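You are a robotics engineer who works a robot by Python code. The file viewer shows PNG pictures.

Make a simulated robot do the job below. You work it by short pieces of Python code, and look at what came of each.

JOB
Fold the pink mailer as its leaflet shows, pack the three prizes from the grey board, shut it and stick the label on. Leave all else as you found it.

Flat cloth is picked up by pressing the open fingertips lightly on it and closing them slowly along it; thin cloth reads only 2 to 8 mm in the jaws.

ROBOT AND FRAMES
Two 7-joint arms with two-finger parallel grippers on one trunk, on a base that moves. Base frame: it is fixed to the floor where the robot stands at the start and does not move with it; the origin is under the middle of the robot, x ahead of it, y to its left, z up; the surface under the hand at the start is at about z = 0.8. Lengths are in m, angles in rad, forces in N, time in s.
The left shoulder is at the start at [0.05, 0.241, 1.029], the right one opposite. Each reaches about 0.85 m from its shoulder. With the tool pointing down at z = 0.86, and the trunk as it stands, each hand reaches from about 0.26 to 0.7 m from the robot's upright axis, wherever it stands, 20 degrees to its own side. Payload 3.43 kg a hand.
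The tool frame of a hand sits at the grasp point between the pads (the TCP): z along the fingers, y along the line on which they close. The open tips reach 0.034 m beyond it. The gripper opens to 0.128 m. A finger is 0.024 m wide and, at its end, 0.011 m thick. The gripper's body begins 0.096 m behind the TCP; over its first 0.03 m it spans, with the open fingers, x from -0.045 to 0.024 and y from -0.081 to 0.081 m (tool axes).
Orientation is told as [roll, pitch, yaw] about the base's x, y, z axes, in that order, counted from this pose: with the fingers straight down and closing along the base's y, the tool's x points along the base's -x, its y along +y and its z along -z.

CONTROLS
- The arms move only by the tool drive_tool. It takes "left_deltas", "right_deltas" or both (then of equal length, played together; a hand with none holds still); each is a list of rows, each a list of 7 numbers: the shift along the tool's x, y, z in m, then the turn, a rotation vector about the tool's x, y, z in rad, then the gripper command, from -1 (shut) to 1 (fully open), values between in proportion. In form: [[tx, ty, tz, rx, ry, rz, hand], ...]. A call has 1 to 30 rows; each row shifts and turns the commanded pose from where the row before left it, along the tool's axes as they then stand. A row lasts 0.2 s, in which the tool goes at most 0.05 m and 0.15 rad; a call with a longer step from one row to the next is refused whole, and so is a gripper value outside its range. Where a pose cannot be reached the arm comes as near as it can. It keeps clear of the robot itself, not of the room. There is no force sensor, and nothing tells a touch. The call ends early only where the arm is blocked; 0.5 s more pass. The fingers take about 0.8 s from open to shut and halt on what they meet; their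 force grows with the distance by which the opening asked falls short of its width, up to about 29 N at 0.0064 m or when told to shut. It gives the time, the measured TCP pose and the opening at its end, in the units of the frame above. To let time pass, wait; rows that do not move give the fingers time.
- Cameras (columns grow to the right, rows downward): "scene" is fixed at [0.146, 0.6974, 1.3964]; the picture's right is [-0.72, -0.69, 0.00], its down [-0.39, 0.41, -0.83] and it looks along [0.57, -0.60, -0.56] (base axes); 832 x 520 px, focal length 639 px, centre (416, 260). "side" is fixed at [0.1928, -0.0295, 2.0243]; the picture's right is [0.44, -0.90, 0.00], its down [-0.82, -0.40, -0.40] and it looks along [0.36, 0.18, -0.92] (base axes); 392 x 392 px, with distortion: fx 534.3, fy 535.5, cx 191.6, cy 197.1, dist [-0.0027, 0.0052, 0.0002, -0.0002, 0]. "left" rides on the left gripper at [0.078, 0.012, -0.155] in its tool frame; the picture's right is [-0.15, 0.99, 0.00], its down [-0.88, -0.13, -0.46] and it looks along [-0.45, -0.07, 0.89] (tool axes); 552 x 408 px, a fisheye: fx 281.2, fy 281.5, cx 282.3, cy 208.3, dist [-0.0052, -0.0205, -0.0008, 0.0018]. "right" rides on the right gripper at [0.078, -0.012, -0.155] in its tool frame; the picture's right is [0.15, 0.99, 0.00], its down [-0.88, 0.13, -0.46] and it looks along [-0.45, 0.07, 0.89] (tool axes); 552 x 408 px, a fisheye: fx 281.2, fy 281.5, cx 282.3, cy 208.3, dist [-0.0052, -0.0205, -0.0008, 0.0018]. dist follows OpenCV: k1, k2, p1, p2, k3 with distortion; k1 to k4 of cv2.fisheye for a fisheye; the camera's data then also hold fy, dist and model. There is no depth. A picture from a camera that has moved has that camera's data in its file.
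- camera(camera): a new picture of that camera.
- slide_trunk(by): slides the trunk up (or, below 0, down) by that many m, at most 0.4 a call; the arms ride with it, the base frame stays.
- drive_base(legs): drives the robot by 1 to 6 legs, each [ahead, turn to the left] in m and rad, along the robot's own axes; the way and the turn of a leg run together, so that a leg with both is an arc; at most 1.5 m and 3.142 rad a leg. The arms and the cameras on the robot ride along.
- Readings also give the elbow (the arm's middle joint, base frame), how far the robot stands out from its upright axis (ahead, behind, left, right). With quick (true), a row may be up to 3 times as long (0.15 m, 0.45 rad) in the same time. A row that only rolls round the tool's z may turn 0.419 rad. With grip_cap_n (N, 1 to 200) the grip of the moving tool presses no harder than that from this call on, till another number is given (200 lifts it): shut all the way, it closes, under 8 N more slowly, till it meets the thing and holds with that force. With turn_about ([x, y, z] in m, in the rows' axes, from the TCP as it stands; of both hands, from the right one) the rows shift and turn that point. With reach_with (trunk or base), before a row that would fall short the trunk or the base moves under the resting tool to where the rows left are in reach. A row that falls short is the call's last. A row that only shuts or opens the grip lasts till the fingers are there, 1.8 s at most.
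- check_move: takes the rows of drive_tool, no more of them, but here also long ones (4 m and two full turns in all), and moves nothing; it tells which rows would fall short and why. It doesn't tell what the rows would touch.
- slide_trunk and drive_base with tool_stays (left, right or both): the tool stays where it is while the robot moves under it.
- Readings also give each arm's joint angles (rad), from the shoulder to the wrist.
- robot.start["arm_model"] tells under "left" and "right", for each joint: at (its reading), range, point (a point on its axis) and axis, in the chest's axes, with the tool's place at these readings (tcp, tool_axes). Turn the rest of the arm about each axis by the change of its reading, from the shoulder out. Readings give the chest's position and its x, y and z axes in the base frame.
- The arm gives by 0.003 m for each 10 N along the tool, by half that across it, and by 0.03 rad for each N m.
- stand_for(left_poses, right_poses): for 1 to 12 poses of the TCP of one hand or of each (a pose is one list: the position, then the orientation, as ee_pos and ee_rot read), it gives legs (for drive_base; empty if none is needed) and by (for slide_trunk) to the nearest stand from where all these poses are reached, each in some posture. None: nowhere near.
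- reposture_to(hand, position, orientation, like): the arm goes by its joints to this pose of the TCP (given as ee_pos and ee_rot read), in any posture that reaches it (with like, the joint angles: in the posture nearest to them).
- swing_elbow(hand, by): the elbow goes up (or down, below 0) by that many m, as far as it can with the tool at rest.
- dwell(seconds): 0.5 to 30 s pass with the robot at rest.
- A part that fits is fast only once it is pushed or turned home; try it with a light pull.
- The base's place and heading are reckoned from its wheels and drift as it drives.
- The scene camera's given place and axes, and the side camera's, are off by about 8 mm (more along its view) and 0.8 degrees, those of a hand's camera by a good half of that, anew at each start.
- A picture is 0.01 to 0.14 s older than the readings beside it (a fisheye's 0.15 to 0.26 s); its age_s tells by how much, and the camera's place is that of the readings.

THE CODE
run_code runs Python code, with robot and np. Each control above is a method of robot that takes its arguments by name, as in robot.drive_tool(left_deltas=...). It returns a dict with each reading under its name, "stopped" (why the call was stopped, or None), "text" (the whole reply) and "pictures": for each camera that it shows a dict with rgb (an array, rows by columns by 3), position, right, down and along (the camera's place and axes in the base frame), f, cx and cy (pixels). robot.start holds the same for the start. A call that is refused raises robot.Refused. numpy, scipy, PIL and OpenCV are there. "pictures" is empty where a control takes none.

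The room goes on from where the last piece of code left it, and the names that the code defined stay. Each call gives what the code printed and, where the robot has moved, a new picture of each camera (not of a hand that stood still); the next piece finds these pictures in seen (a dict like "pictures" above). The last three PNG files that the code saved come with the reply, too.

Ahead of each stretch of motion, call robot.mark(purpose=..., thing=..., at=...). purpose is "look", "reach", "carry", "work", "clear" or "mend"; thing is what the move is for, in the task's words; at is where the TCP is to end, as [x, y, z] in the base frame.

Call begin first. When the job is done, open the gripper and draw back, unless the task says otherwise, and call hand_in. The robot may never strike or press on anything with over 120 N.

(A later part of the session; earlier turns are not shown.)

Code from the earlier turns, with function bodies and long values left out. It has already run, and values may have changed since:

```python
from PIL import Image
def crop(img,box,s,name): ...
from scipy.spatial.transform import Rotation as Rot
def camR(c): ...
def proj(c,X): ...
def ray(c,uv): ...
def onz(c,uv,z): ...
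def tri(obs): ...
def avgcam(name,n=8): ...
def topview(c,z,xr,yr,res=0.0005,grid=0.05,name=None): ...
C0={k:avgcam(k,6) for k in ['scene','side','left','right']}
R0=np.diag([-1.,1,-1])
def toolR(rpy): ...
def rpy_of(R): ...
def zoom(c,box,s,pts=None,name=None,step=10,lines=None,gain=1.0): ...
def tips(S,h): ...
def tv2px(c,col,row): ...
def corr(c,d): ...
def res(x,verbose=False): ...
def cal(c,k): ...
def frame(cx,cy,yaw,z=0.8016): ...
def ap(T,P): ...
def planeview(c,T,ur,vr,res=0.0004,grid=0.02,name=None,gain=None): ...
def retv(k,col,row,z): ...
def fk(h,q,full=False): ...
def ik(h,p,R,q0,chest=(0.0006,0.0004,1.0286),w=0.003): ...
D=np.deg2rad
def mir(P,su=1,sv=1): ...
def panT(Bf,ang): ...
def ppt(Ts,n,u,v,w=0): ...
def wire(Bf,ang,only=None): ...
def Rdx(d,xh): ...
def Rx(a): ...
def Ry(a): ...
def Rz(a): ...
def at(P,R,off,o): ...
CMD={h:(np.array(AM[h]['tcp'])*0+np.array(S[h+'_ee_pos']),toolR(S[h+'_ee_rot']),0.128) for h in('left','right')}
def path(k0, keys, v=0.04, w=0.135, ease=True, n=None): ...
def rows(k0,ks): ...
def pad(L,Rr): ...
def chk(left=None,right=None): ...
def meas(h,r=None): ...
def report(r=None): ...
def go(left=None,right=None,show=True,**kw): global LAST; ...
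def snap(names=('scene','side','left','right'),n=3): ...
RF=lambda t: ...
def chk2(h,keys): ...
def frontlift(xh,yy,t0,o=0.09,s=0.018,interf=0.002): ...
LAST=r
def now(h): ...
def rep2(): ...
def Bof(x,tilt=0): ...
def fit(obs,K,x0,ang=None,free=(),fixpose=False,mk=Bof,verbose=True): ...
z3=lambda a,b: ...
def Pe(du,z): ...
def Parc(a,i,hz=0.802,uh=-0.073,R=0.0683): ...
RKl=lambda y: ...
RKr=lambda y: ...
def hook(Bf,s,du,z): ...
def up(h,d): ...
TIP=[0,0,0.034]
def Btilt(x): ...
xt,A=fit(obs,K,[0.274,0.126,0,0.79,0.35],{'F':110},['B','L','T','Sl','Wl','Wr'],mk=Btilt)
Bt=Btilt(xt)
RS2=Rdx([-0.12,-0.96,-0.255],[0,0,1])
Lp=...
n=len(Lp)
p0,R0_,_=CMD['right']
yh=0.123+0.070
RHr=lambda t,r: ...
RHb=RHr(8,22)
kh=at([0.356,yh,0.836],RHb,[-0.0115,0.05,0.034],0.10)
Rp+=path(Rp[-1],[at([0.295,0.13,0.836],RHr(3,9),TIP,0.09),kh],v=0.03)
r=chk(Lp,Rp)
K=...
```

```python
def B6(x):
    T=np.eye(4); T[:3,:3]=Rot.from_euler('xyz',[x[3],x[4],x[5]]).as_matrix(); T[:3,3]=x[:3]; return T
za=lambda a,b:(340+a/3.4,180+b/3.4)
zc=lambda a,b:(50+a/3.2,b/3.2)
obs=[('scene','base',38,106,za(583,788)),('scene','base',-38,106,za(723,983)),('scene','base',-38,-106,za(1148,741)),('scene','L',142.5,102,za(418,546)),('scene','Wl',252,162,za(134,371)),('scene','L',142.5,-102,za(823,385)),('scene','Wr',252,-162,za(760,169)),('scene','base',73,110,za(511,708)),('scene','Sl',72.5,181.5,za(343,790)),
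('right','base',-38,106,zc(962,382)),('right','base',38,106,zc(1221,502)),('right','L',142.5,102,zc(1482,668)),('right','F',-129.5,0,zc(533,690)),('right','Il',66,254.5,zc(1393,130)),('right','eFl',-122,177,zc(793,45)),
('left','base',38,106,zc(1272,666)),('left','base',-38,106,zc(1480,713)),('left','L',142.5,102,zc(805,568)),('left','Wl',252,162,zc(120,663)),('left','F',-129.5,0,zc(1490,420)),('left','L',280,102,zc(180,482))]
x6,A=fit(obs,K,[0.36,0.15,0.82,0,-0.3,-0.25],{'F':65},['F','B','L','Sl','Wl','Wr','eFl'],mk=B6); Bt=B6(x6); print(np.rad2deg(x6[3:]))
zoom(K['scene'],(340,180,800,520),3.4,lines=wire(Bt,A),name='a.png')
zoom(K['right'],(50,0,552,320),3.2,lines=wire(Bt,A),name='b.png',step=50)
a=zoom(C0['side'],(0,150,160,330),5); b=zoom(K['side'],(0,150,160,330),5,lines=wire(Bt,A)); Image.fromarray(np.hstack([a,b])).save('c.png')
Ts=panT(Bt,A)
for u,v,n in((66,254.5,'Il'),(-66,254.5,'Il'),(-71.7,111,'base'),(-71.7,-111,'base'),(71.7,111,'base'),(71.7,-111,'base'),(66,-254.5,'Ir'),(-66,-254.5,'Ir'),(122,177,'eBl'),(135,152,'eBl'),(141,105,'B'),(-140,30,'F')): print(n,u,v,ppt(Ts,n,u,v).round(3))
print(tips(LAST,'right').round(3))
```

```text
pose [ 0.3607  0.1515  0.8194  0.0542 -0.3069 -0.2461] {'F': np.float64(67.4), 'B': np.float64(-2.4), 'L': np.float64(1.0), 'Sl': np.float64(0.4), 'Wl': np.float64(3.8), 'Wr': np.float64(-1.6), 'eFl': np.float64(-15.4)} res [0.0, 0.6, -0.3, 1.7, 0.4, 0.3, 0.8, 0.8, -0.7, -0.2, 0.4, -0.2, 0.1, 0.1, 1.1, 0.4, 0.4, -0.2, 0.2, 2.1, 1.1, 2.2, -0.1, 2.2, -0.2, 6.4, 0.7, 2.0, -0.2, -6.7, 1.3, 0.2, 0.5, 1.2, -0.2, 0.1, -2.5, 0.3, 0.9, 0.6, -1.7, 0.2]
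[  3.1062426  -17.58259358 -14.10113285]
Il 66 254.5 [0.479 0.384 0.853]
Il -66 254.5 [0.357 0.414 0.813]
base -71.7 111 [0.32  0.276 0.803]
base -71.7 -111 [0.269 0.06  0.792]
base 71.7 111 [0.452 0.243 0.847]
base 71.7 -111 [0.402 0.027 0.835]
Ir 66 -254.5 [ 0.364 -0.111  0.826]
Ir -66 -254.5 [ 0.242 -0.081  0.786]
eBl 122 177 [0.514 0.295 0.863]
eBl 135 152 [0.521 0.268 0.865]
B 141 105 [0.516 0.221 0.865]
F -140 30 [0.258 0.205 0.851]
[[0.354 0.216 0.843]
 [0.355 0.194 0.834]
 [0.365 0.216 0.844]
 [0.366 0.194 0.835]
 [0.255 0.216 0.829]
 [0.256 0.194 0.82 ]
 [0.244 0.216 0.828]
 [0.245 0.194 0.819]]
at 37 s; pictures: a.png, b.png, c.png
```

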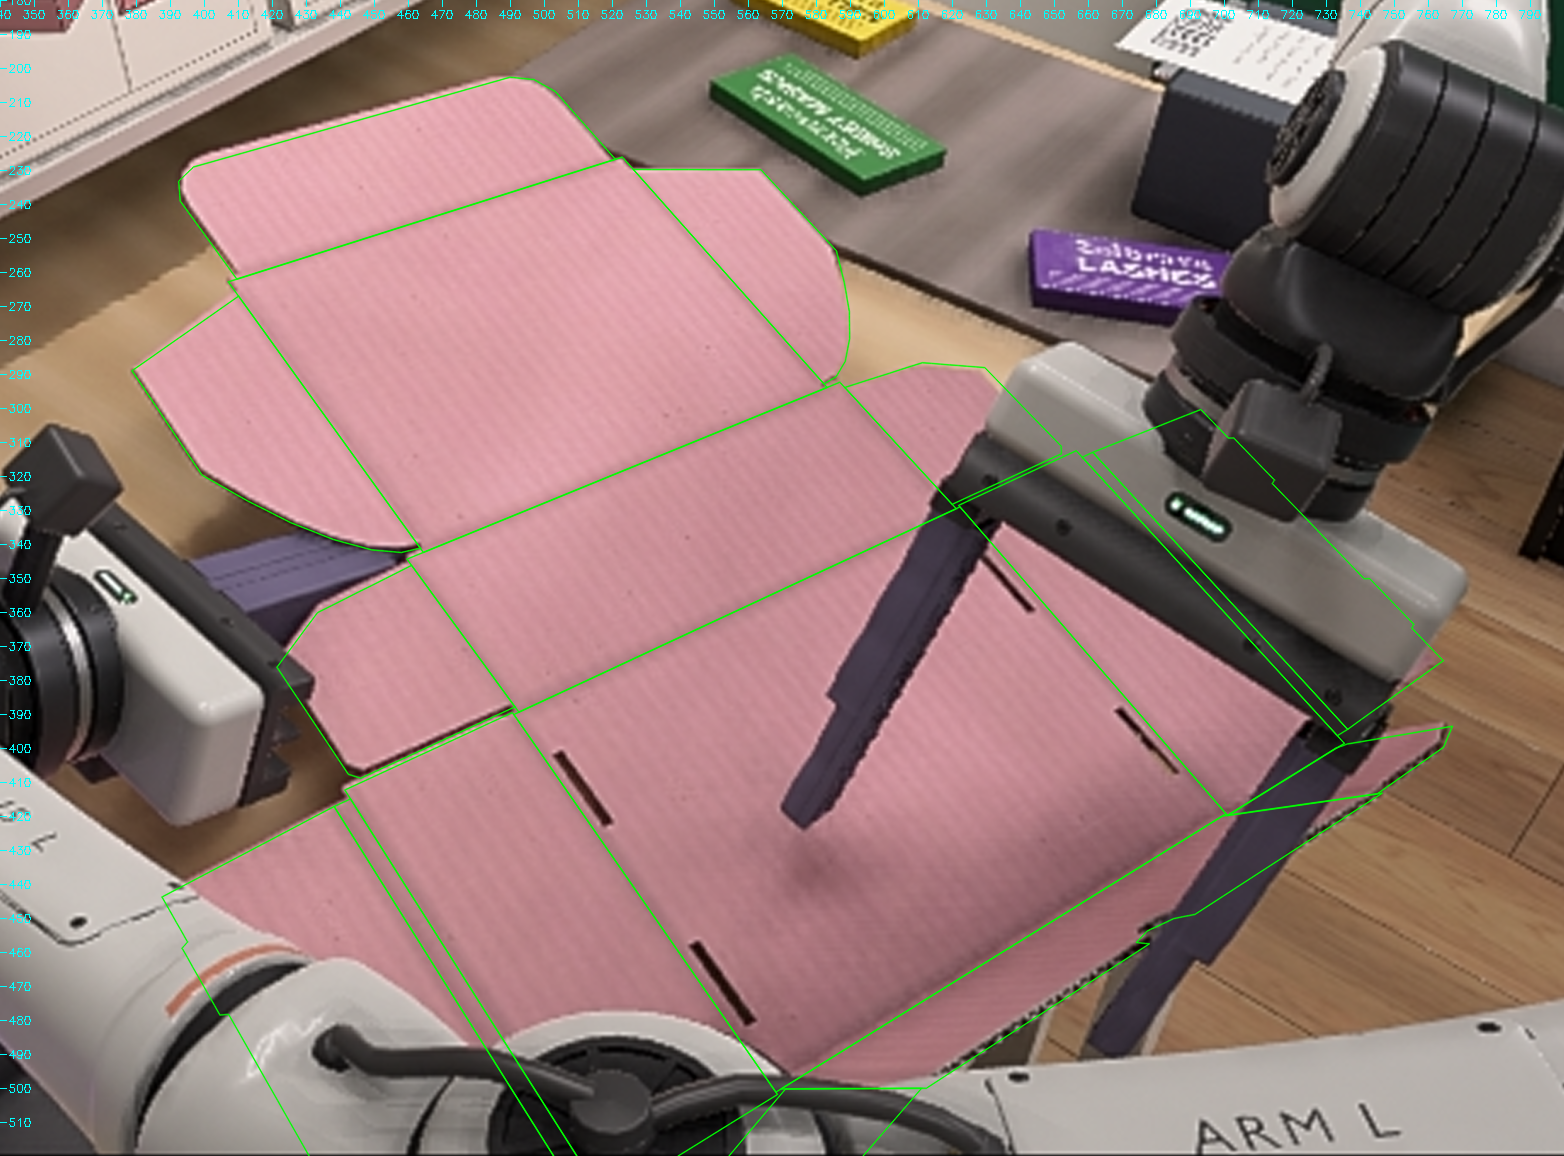

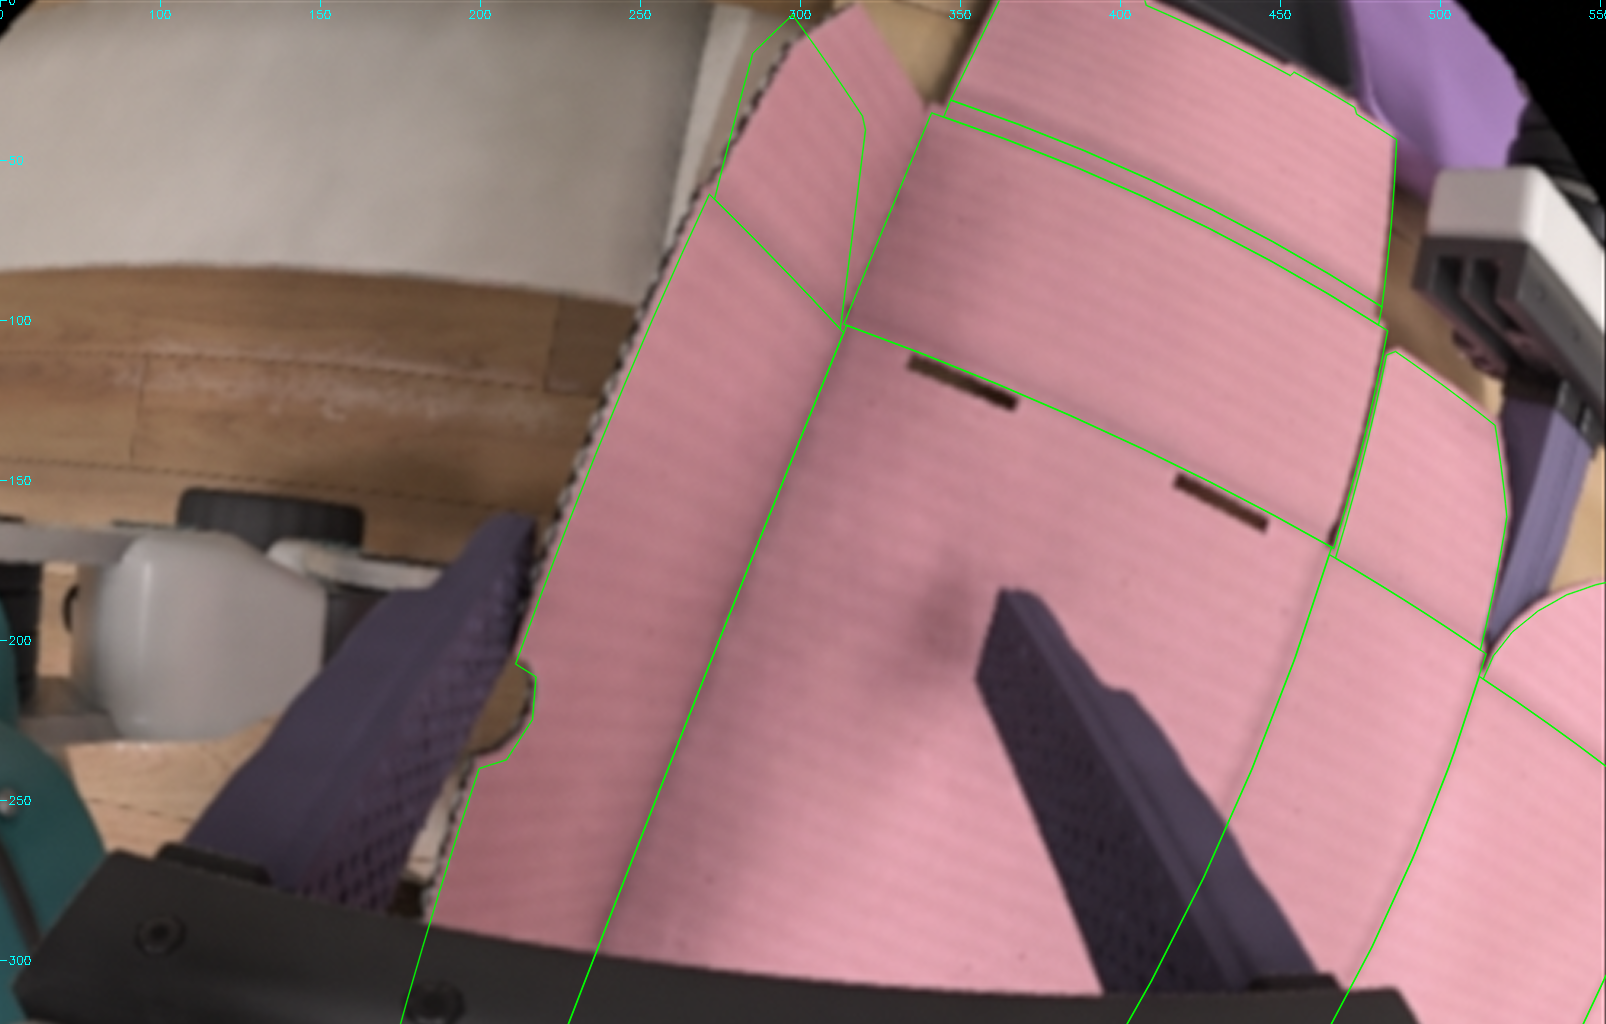

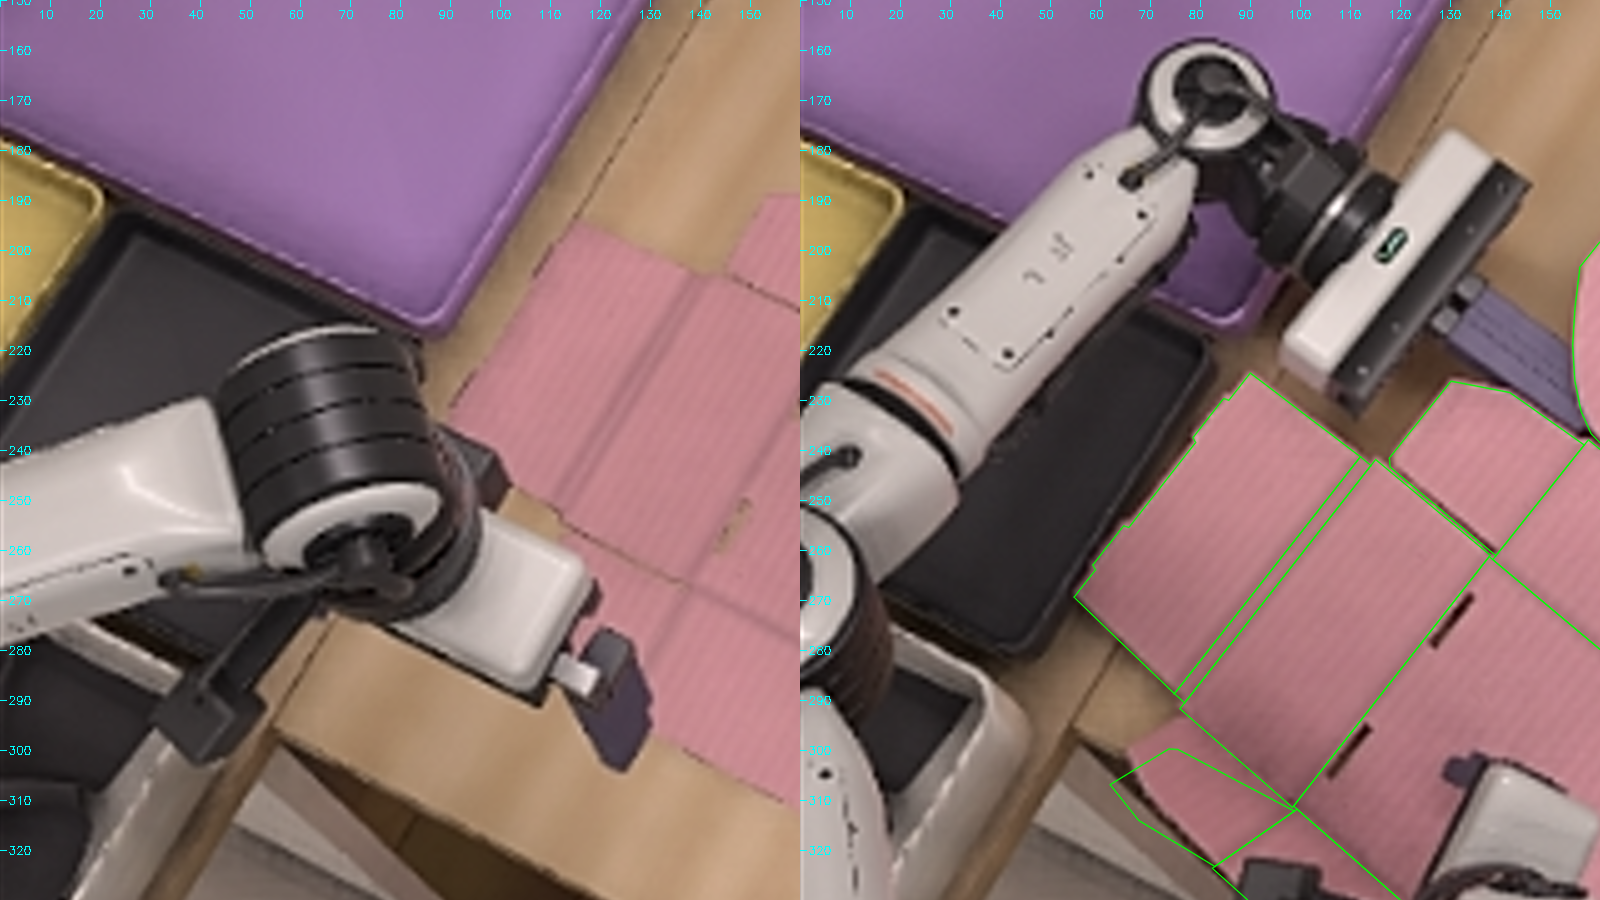

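```python
B5=frame(0.3638,0.1515,D(-13.4),0.802)
offF2=[-0.0115,0.0625,0.034]
pf=CMD['right'][0]+RHb@np.array(offF2); print(pf)
Rp=[at(pf+[0,0,-0.004],RHb,offF2,0.125),at(pf+[0,0,-0.010],RHb,offF2,0.125)]
for z,dx in ((0.820,0),(0.813,0.0015),(0.806,0.0025),(0.801,0.003),(0.798,0.003)):
    Rp.append(at([pf[0]+dx,pf[1],z],RHb,offF2,0.125))
def stickB(Bf,a,r,v,du,dz=-0.255,uh=0.0717):
    d=Bf[:3,:3]@np.array([du,-np.sqrt(1-du*du-dz*dz),dz]); R=Rdx(d,[0,0,1])
    c=0.012*abs(np.cos(D(a)))
    P=ap(Bf,[uh+r*np.cos(D(a))+c*np.sin(D(a)),v,r*np.sin(D(a))-c*np.cos(D(a))])
    return at(P,R,[0,0.018,-0.006],0.0)
print(stickB(B5,47.7,0.076,0.110,0.106)[0],CMD['left'][0])
Lp=[CMD['left']]*6
for a,r_,du in ((51,.080,.09),(58,.086,.05),(66,.088,.0),(75,.088,-.05),(84,.088,-.1),(93,.088,-.14),(100,.088,-.16),(104,.088,-.17)):
    Lp.append(stickB(B5,a,r_,0.106,du))
r=chk(Lp,Rp)
if 'every row' in r['text']:
    robot.mark(purpose='work',thing='back wall of the pink mailer',at=[float(a) for a in Lp[-1][0]])
    go(Lp,Rp)
    K=snap(); A={'F':67,'B':104}
    zoom(K['scene'],(380,130,830,520),3.4,lines=wire(B5,A),name='a.png')
    zoom(K['right'],(50,0,552,320),3.2,lines=wire(B5,A),name='b.png',step=50)
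```

```text
[0.36837835 0.193      0.83773966]
[0.53175151 0.22066716 0.85124661] [0.53107791 0.22262328 0.85066556]
14 rows: every row is in reach
>> ["left joints allow a turn about the tool's z of: [1.396, -5.061]", "right joints allow a turn about the tool's z of: [2.618, -3.316]"]
left pos [0.4559 0.2298 0.8855] err mm [ 1.6  0.  -1.1] rot err deg [-0.15 -0.48  0.44] open 0.0 q [ 1.42  0.92 -1.59  1.1  -0.32  1.73 -1.8 ]
right pos [0.304  0.1911 0.8282] err mm [-0.5  0.2  3.4] rot err deg [-0.07 -1.64  0.02] open 0.125 q [ 1.77 -0.12 -1.66  1.81 -1.72  1.12  0.41]
t 39.7 stopped None chest [0.0008, 0.0001, 1.0291] base [-0.0007, -0.0022, -0.001]
at 40 s; pictures: scene, right, left, side, a.png, b.png
```

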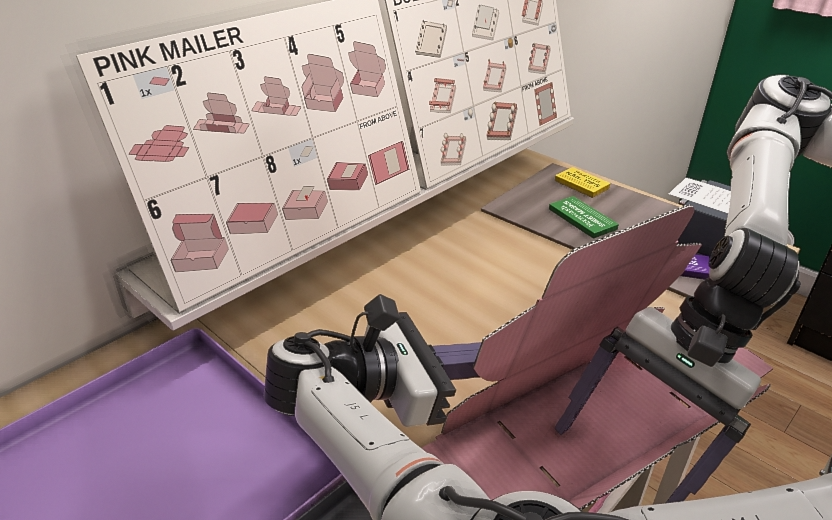

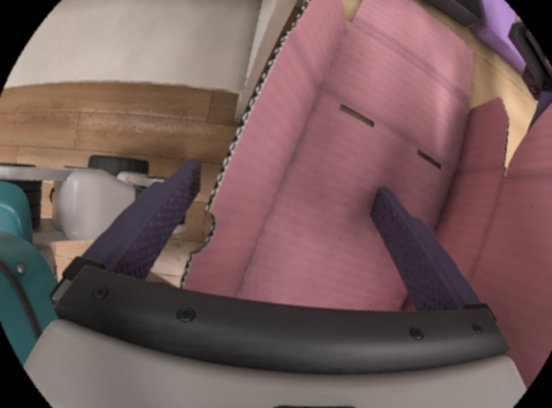

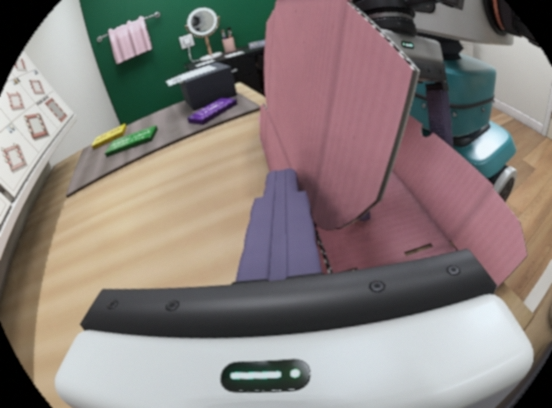

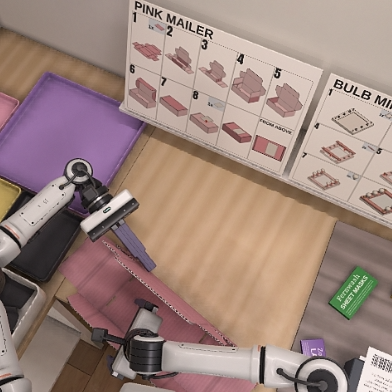

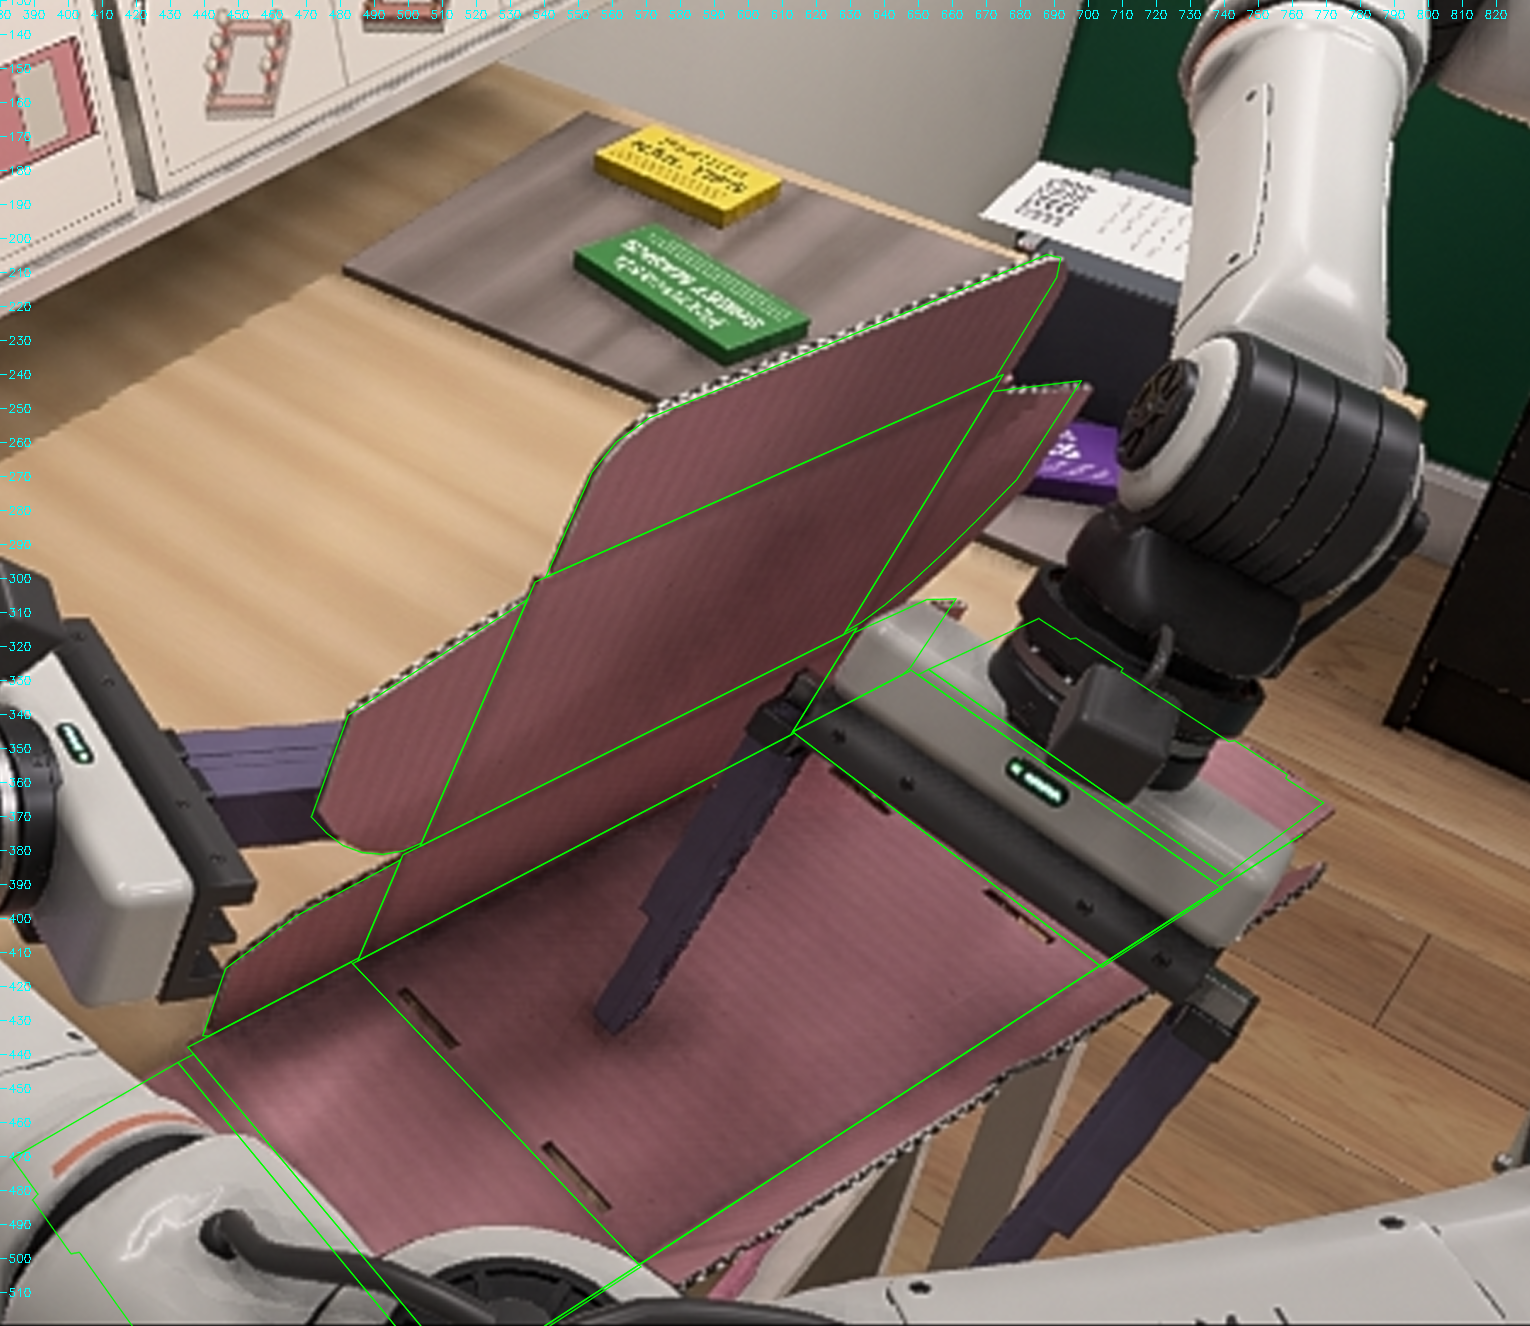

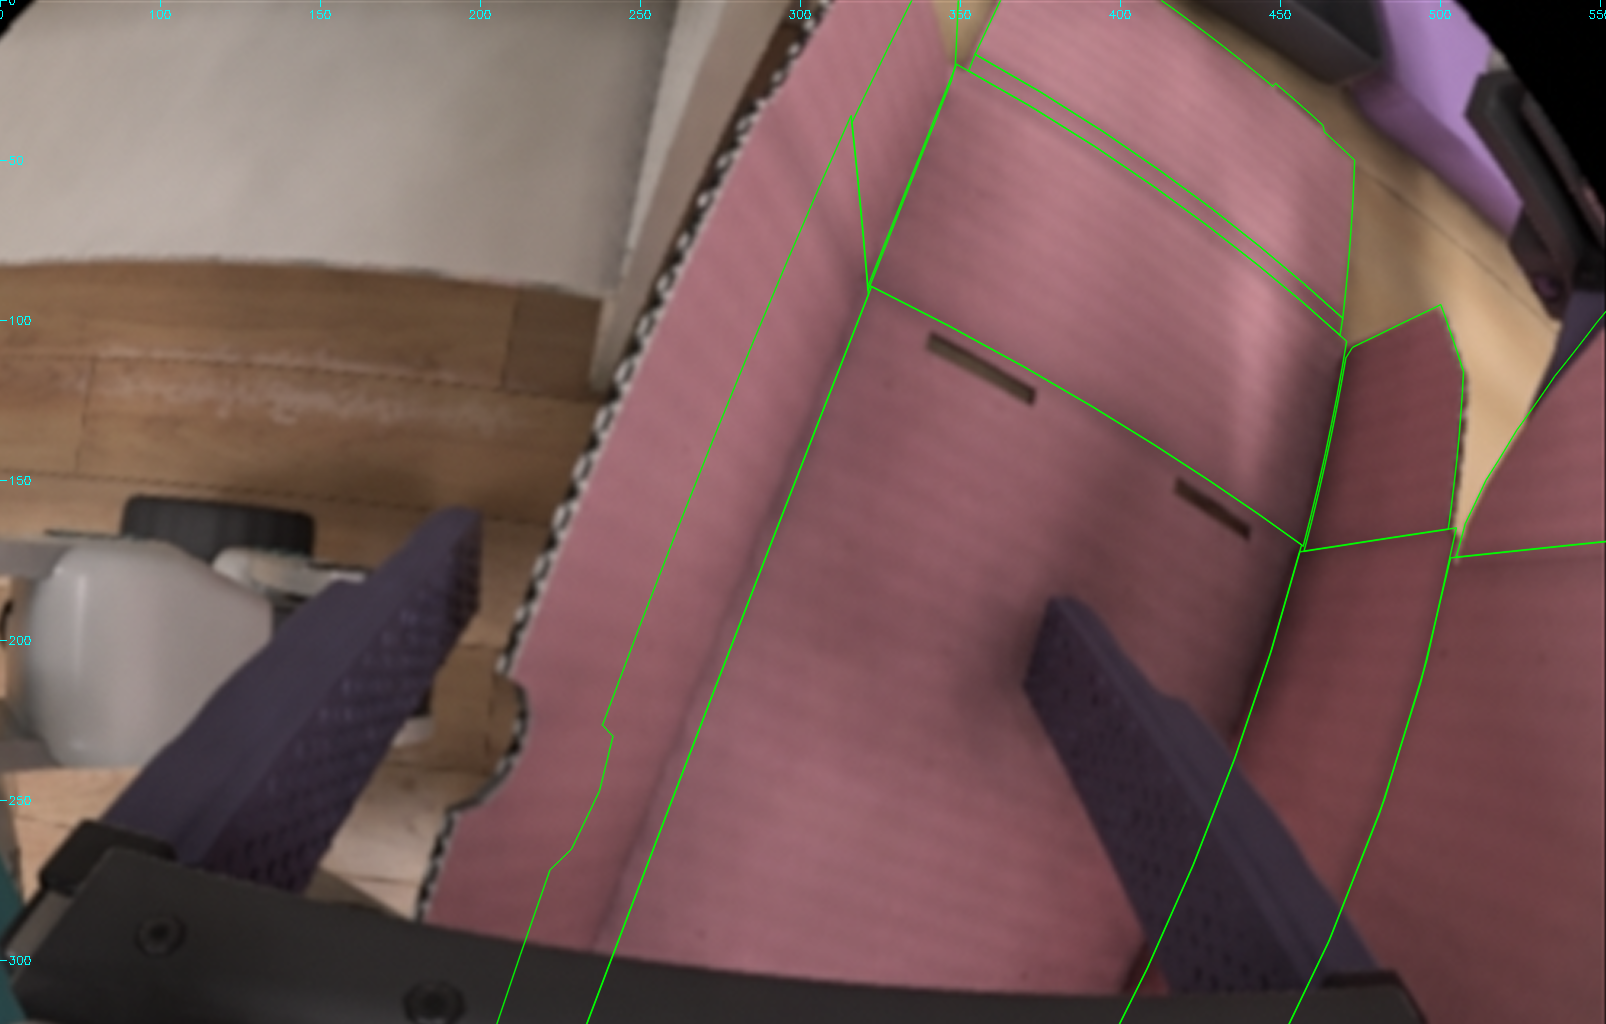

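```python
za=lambda a,b:(380+a/3.4,130+b/3.4)
obs=[('scene','base',38,106,za(428,1018)),('scene','base',-38,106,za(576,1176)),('scene','base',-38,-106,za(1020,915)),('scene','Wl',252,162,za(349,713)),('scene','Wr',252,-162,za(1090,386)),('scene','L',280,102,za(537,578)),('scene','eBl',122,177,za(225,968)),('scene','eFr',-122,-177,za(1325,865)),
('right','base',-38,106,zc(981,368)),('right','base',38,106,zc(1213,508)),('right','F',-140,11,zc(508,678)),('right','F',-140,-11,zc(460,812)),('right','F',-129.5,0,zc(525,735)),('right','Il',66,254.5,zc(1355,158))]
Bflat=lambda x: frame(x[0],x[1],x[2],0.8025)
xb,A=fit(obs,K,[0.364,0.15,-0.23],{'F':50,'B':104},['F','B','L'],mk=Bflat); B5=Bflat(xb)
zoom(K['right'],(50,0,552,320),3.2,lines=wire(B5,A),name='b.png',step=50)
zoom(K['left'],(50,0,552,320),3.2,lines=wire(B5,A),name='c.png',step=50)
```

```text
pose [ 0.3617  0.1523 -0.2435] {'F': np.float64(55.4), 'B': np.float64(104.0), 'L': np.float64(-0.1)} res [-0.1, 0.9, 0.6, 1.4, -0.8, 0.6, -0.2, 0.2, -0.2, -0.8, -0.2, 0.9, 0.5, -0.1, 1.3, 0.5, 1.8, -0.1, 1.4, 0.1, 0.4, -0.9, -0.1, 0.7, -0.2, 2.7, 0.1, 0.6]
at 40 s; pictures: b.png, c.png
```

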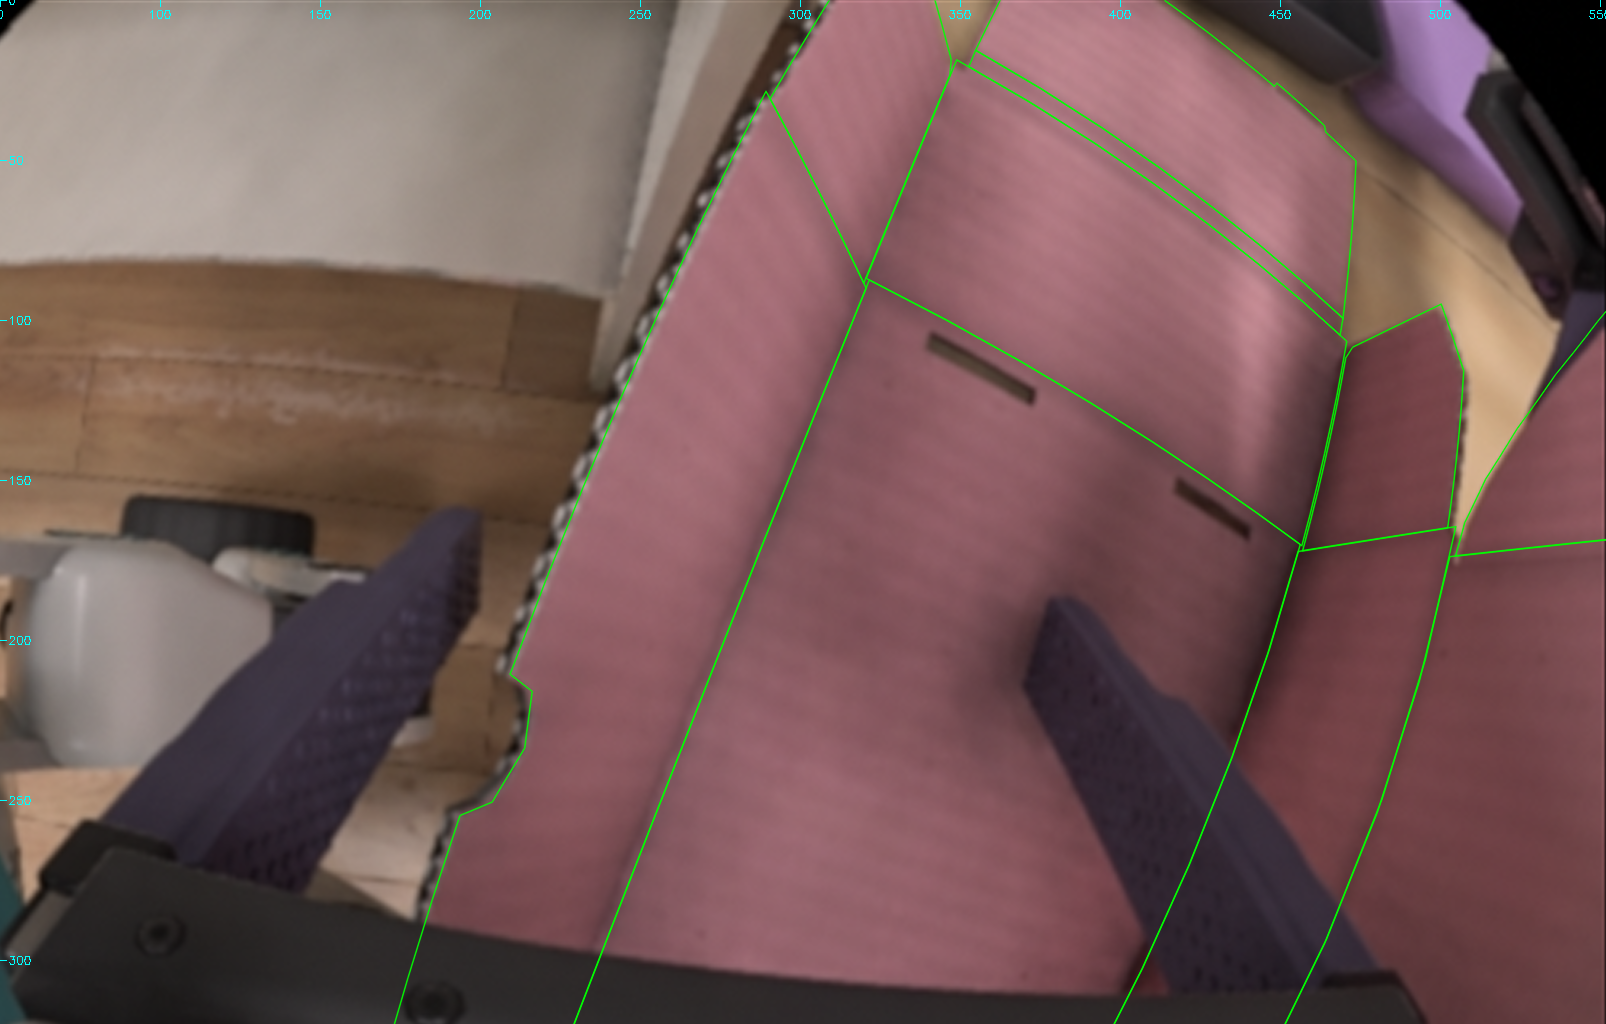

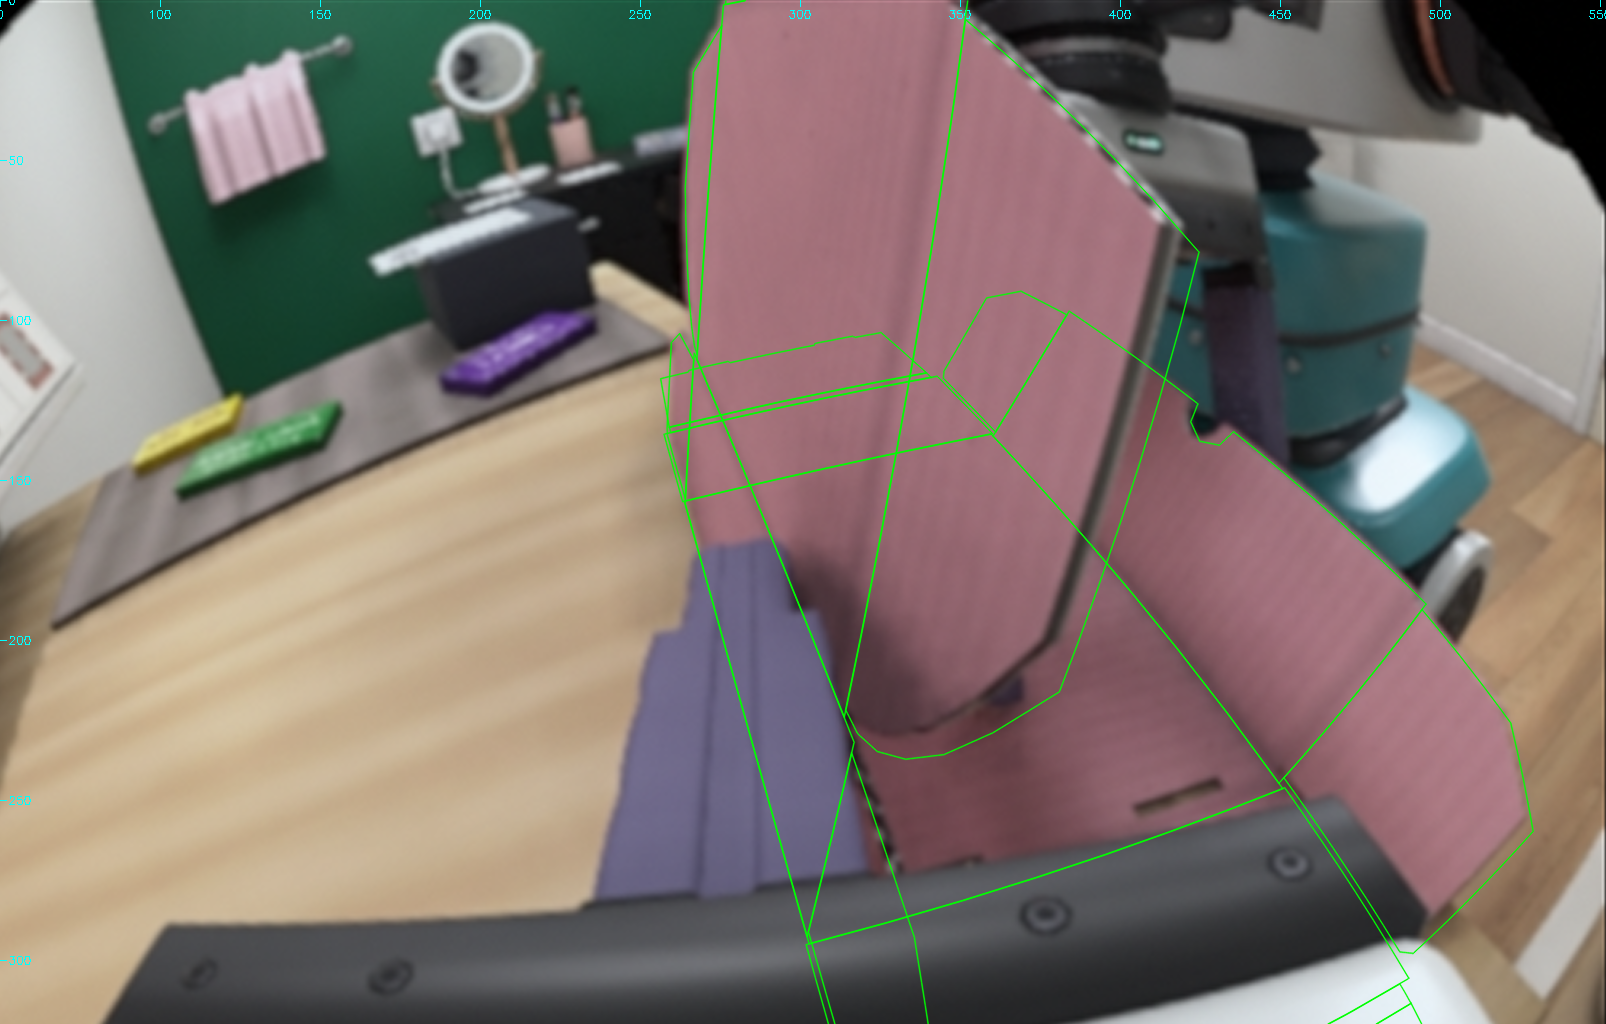

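```python
yw=np.rad2deg(xb[2])
Lp=[stickB(B5,a,0.088,0.106,du) for a,du in ((99,-.16),(88,-.12),(75,-.06),(62,0.02),(51,0.09),(43,0.14),(40,0.17))]
Rw=Rz(yw)@RHr(0,22)
def Pw(Bf,du,z,v=0.042):
    p=ap(Bf,[-0.0717+du,v,0]); p[2]=z; return p
Rp=[CMD['right']]*6
Rp+=path(CMD['right'],[up('right',[-0.002,0,0.014]),at(Pw(B5,-0.006,0.828),Rw,TIP,0.10)],v=0.02)
Rp[-1]=Rp[-1][:2]+(0.06,)
Rp+=[at(Pw(B5,-0.005,z),Rw,TIP,o) for z,o in ((0.829,0.03),(0.831,0.0),(0.834,0.0),(0.835,0.0),(0.835,0.0))]
r=chk(Lp,Rp)
if 'every row' in r['text']:
    robot.mark(purpose='mend',thing='pink mailer',at=[float(a) for a in Rp[-1][0]])
    go(Lp,Rp)
    K=snap(); A={'F':90,'B':48}
    zoom(K['scene'],(380,130,830,520),3.4,lines=wire(B5,A),name='a.png')
    zoom(K['right'],(50,0,552,320),3.2,lines=wire(B5,A),name='b.png',step=50)
```

```text
15 rows: every row is in reach
>> ["left joints allow a turn about the tool's z of: [1.396, -5.061]", "right joints allow a turn about the tool's z of: [2.443, -3.491]"]
left pos [0.5459 0.2121 0.8503] err mm [ 0.3 -1.1 -0.2] rot err deg [-0.06  0.08 -0.11] open 0.0 q [ 1.35  0.83 -1.58  0.94 -0.26  1.47 -1.78]
right pos [0.2954 0.1995 0.8664] err mm [ 1.   0.3 -0.1] rot err deg [ 0.03 -0.12  0.03] open 0.0025 q [ 1.79 -0.14 -1.56  1.74 -1.57  1.2   0.6 ]
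t 42.8 stopped None chest [0.001, 0.0002, 1.0286] base [-0.0007, -0.0022, -0.001]
at 43 s; pictures: scene, right, left, side, a.png, b.png
```

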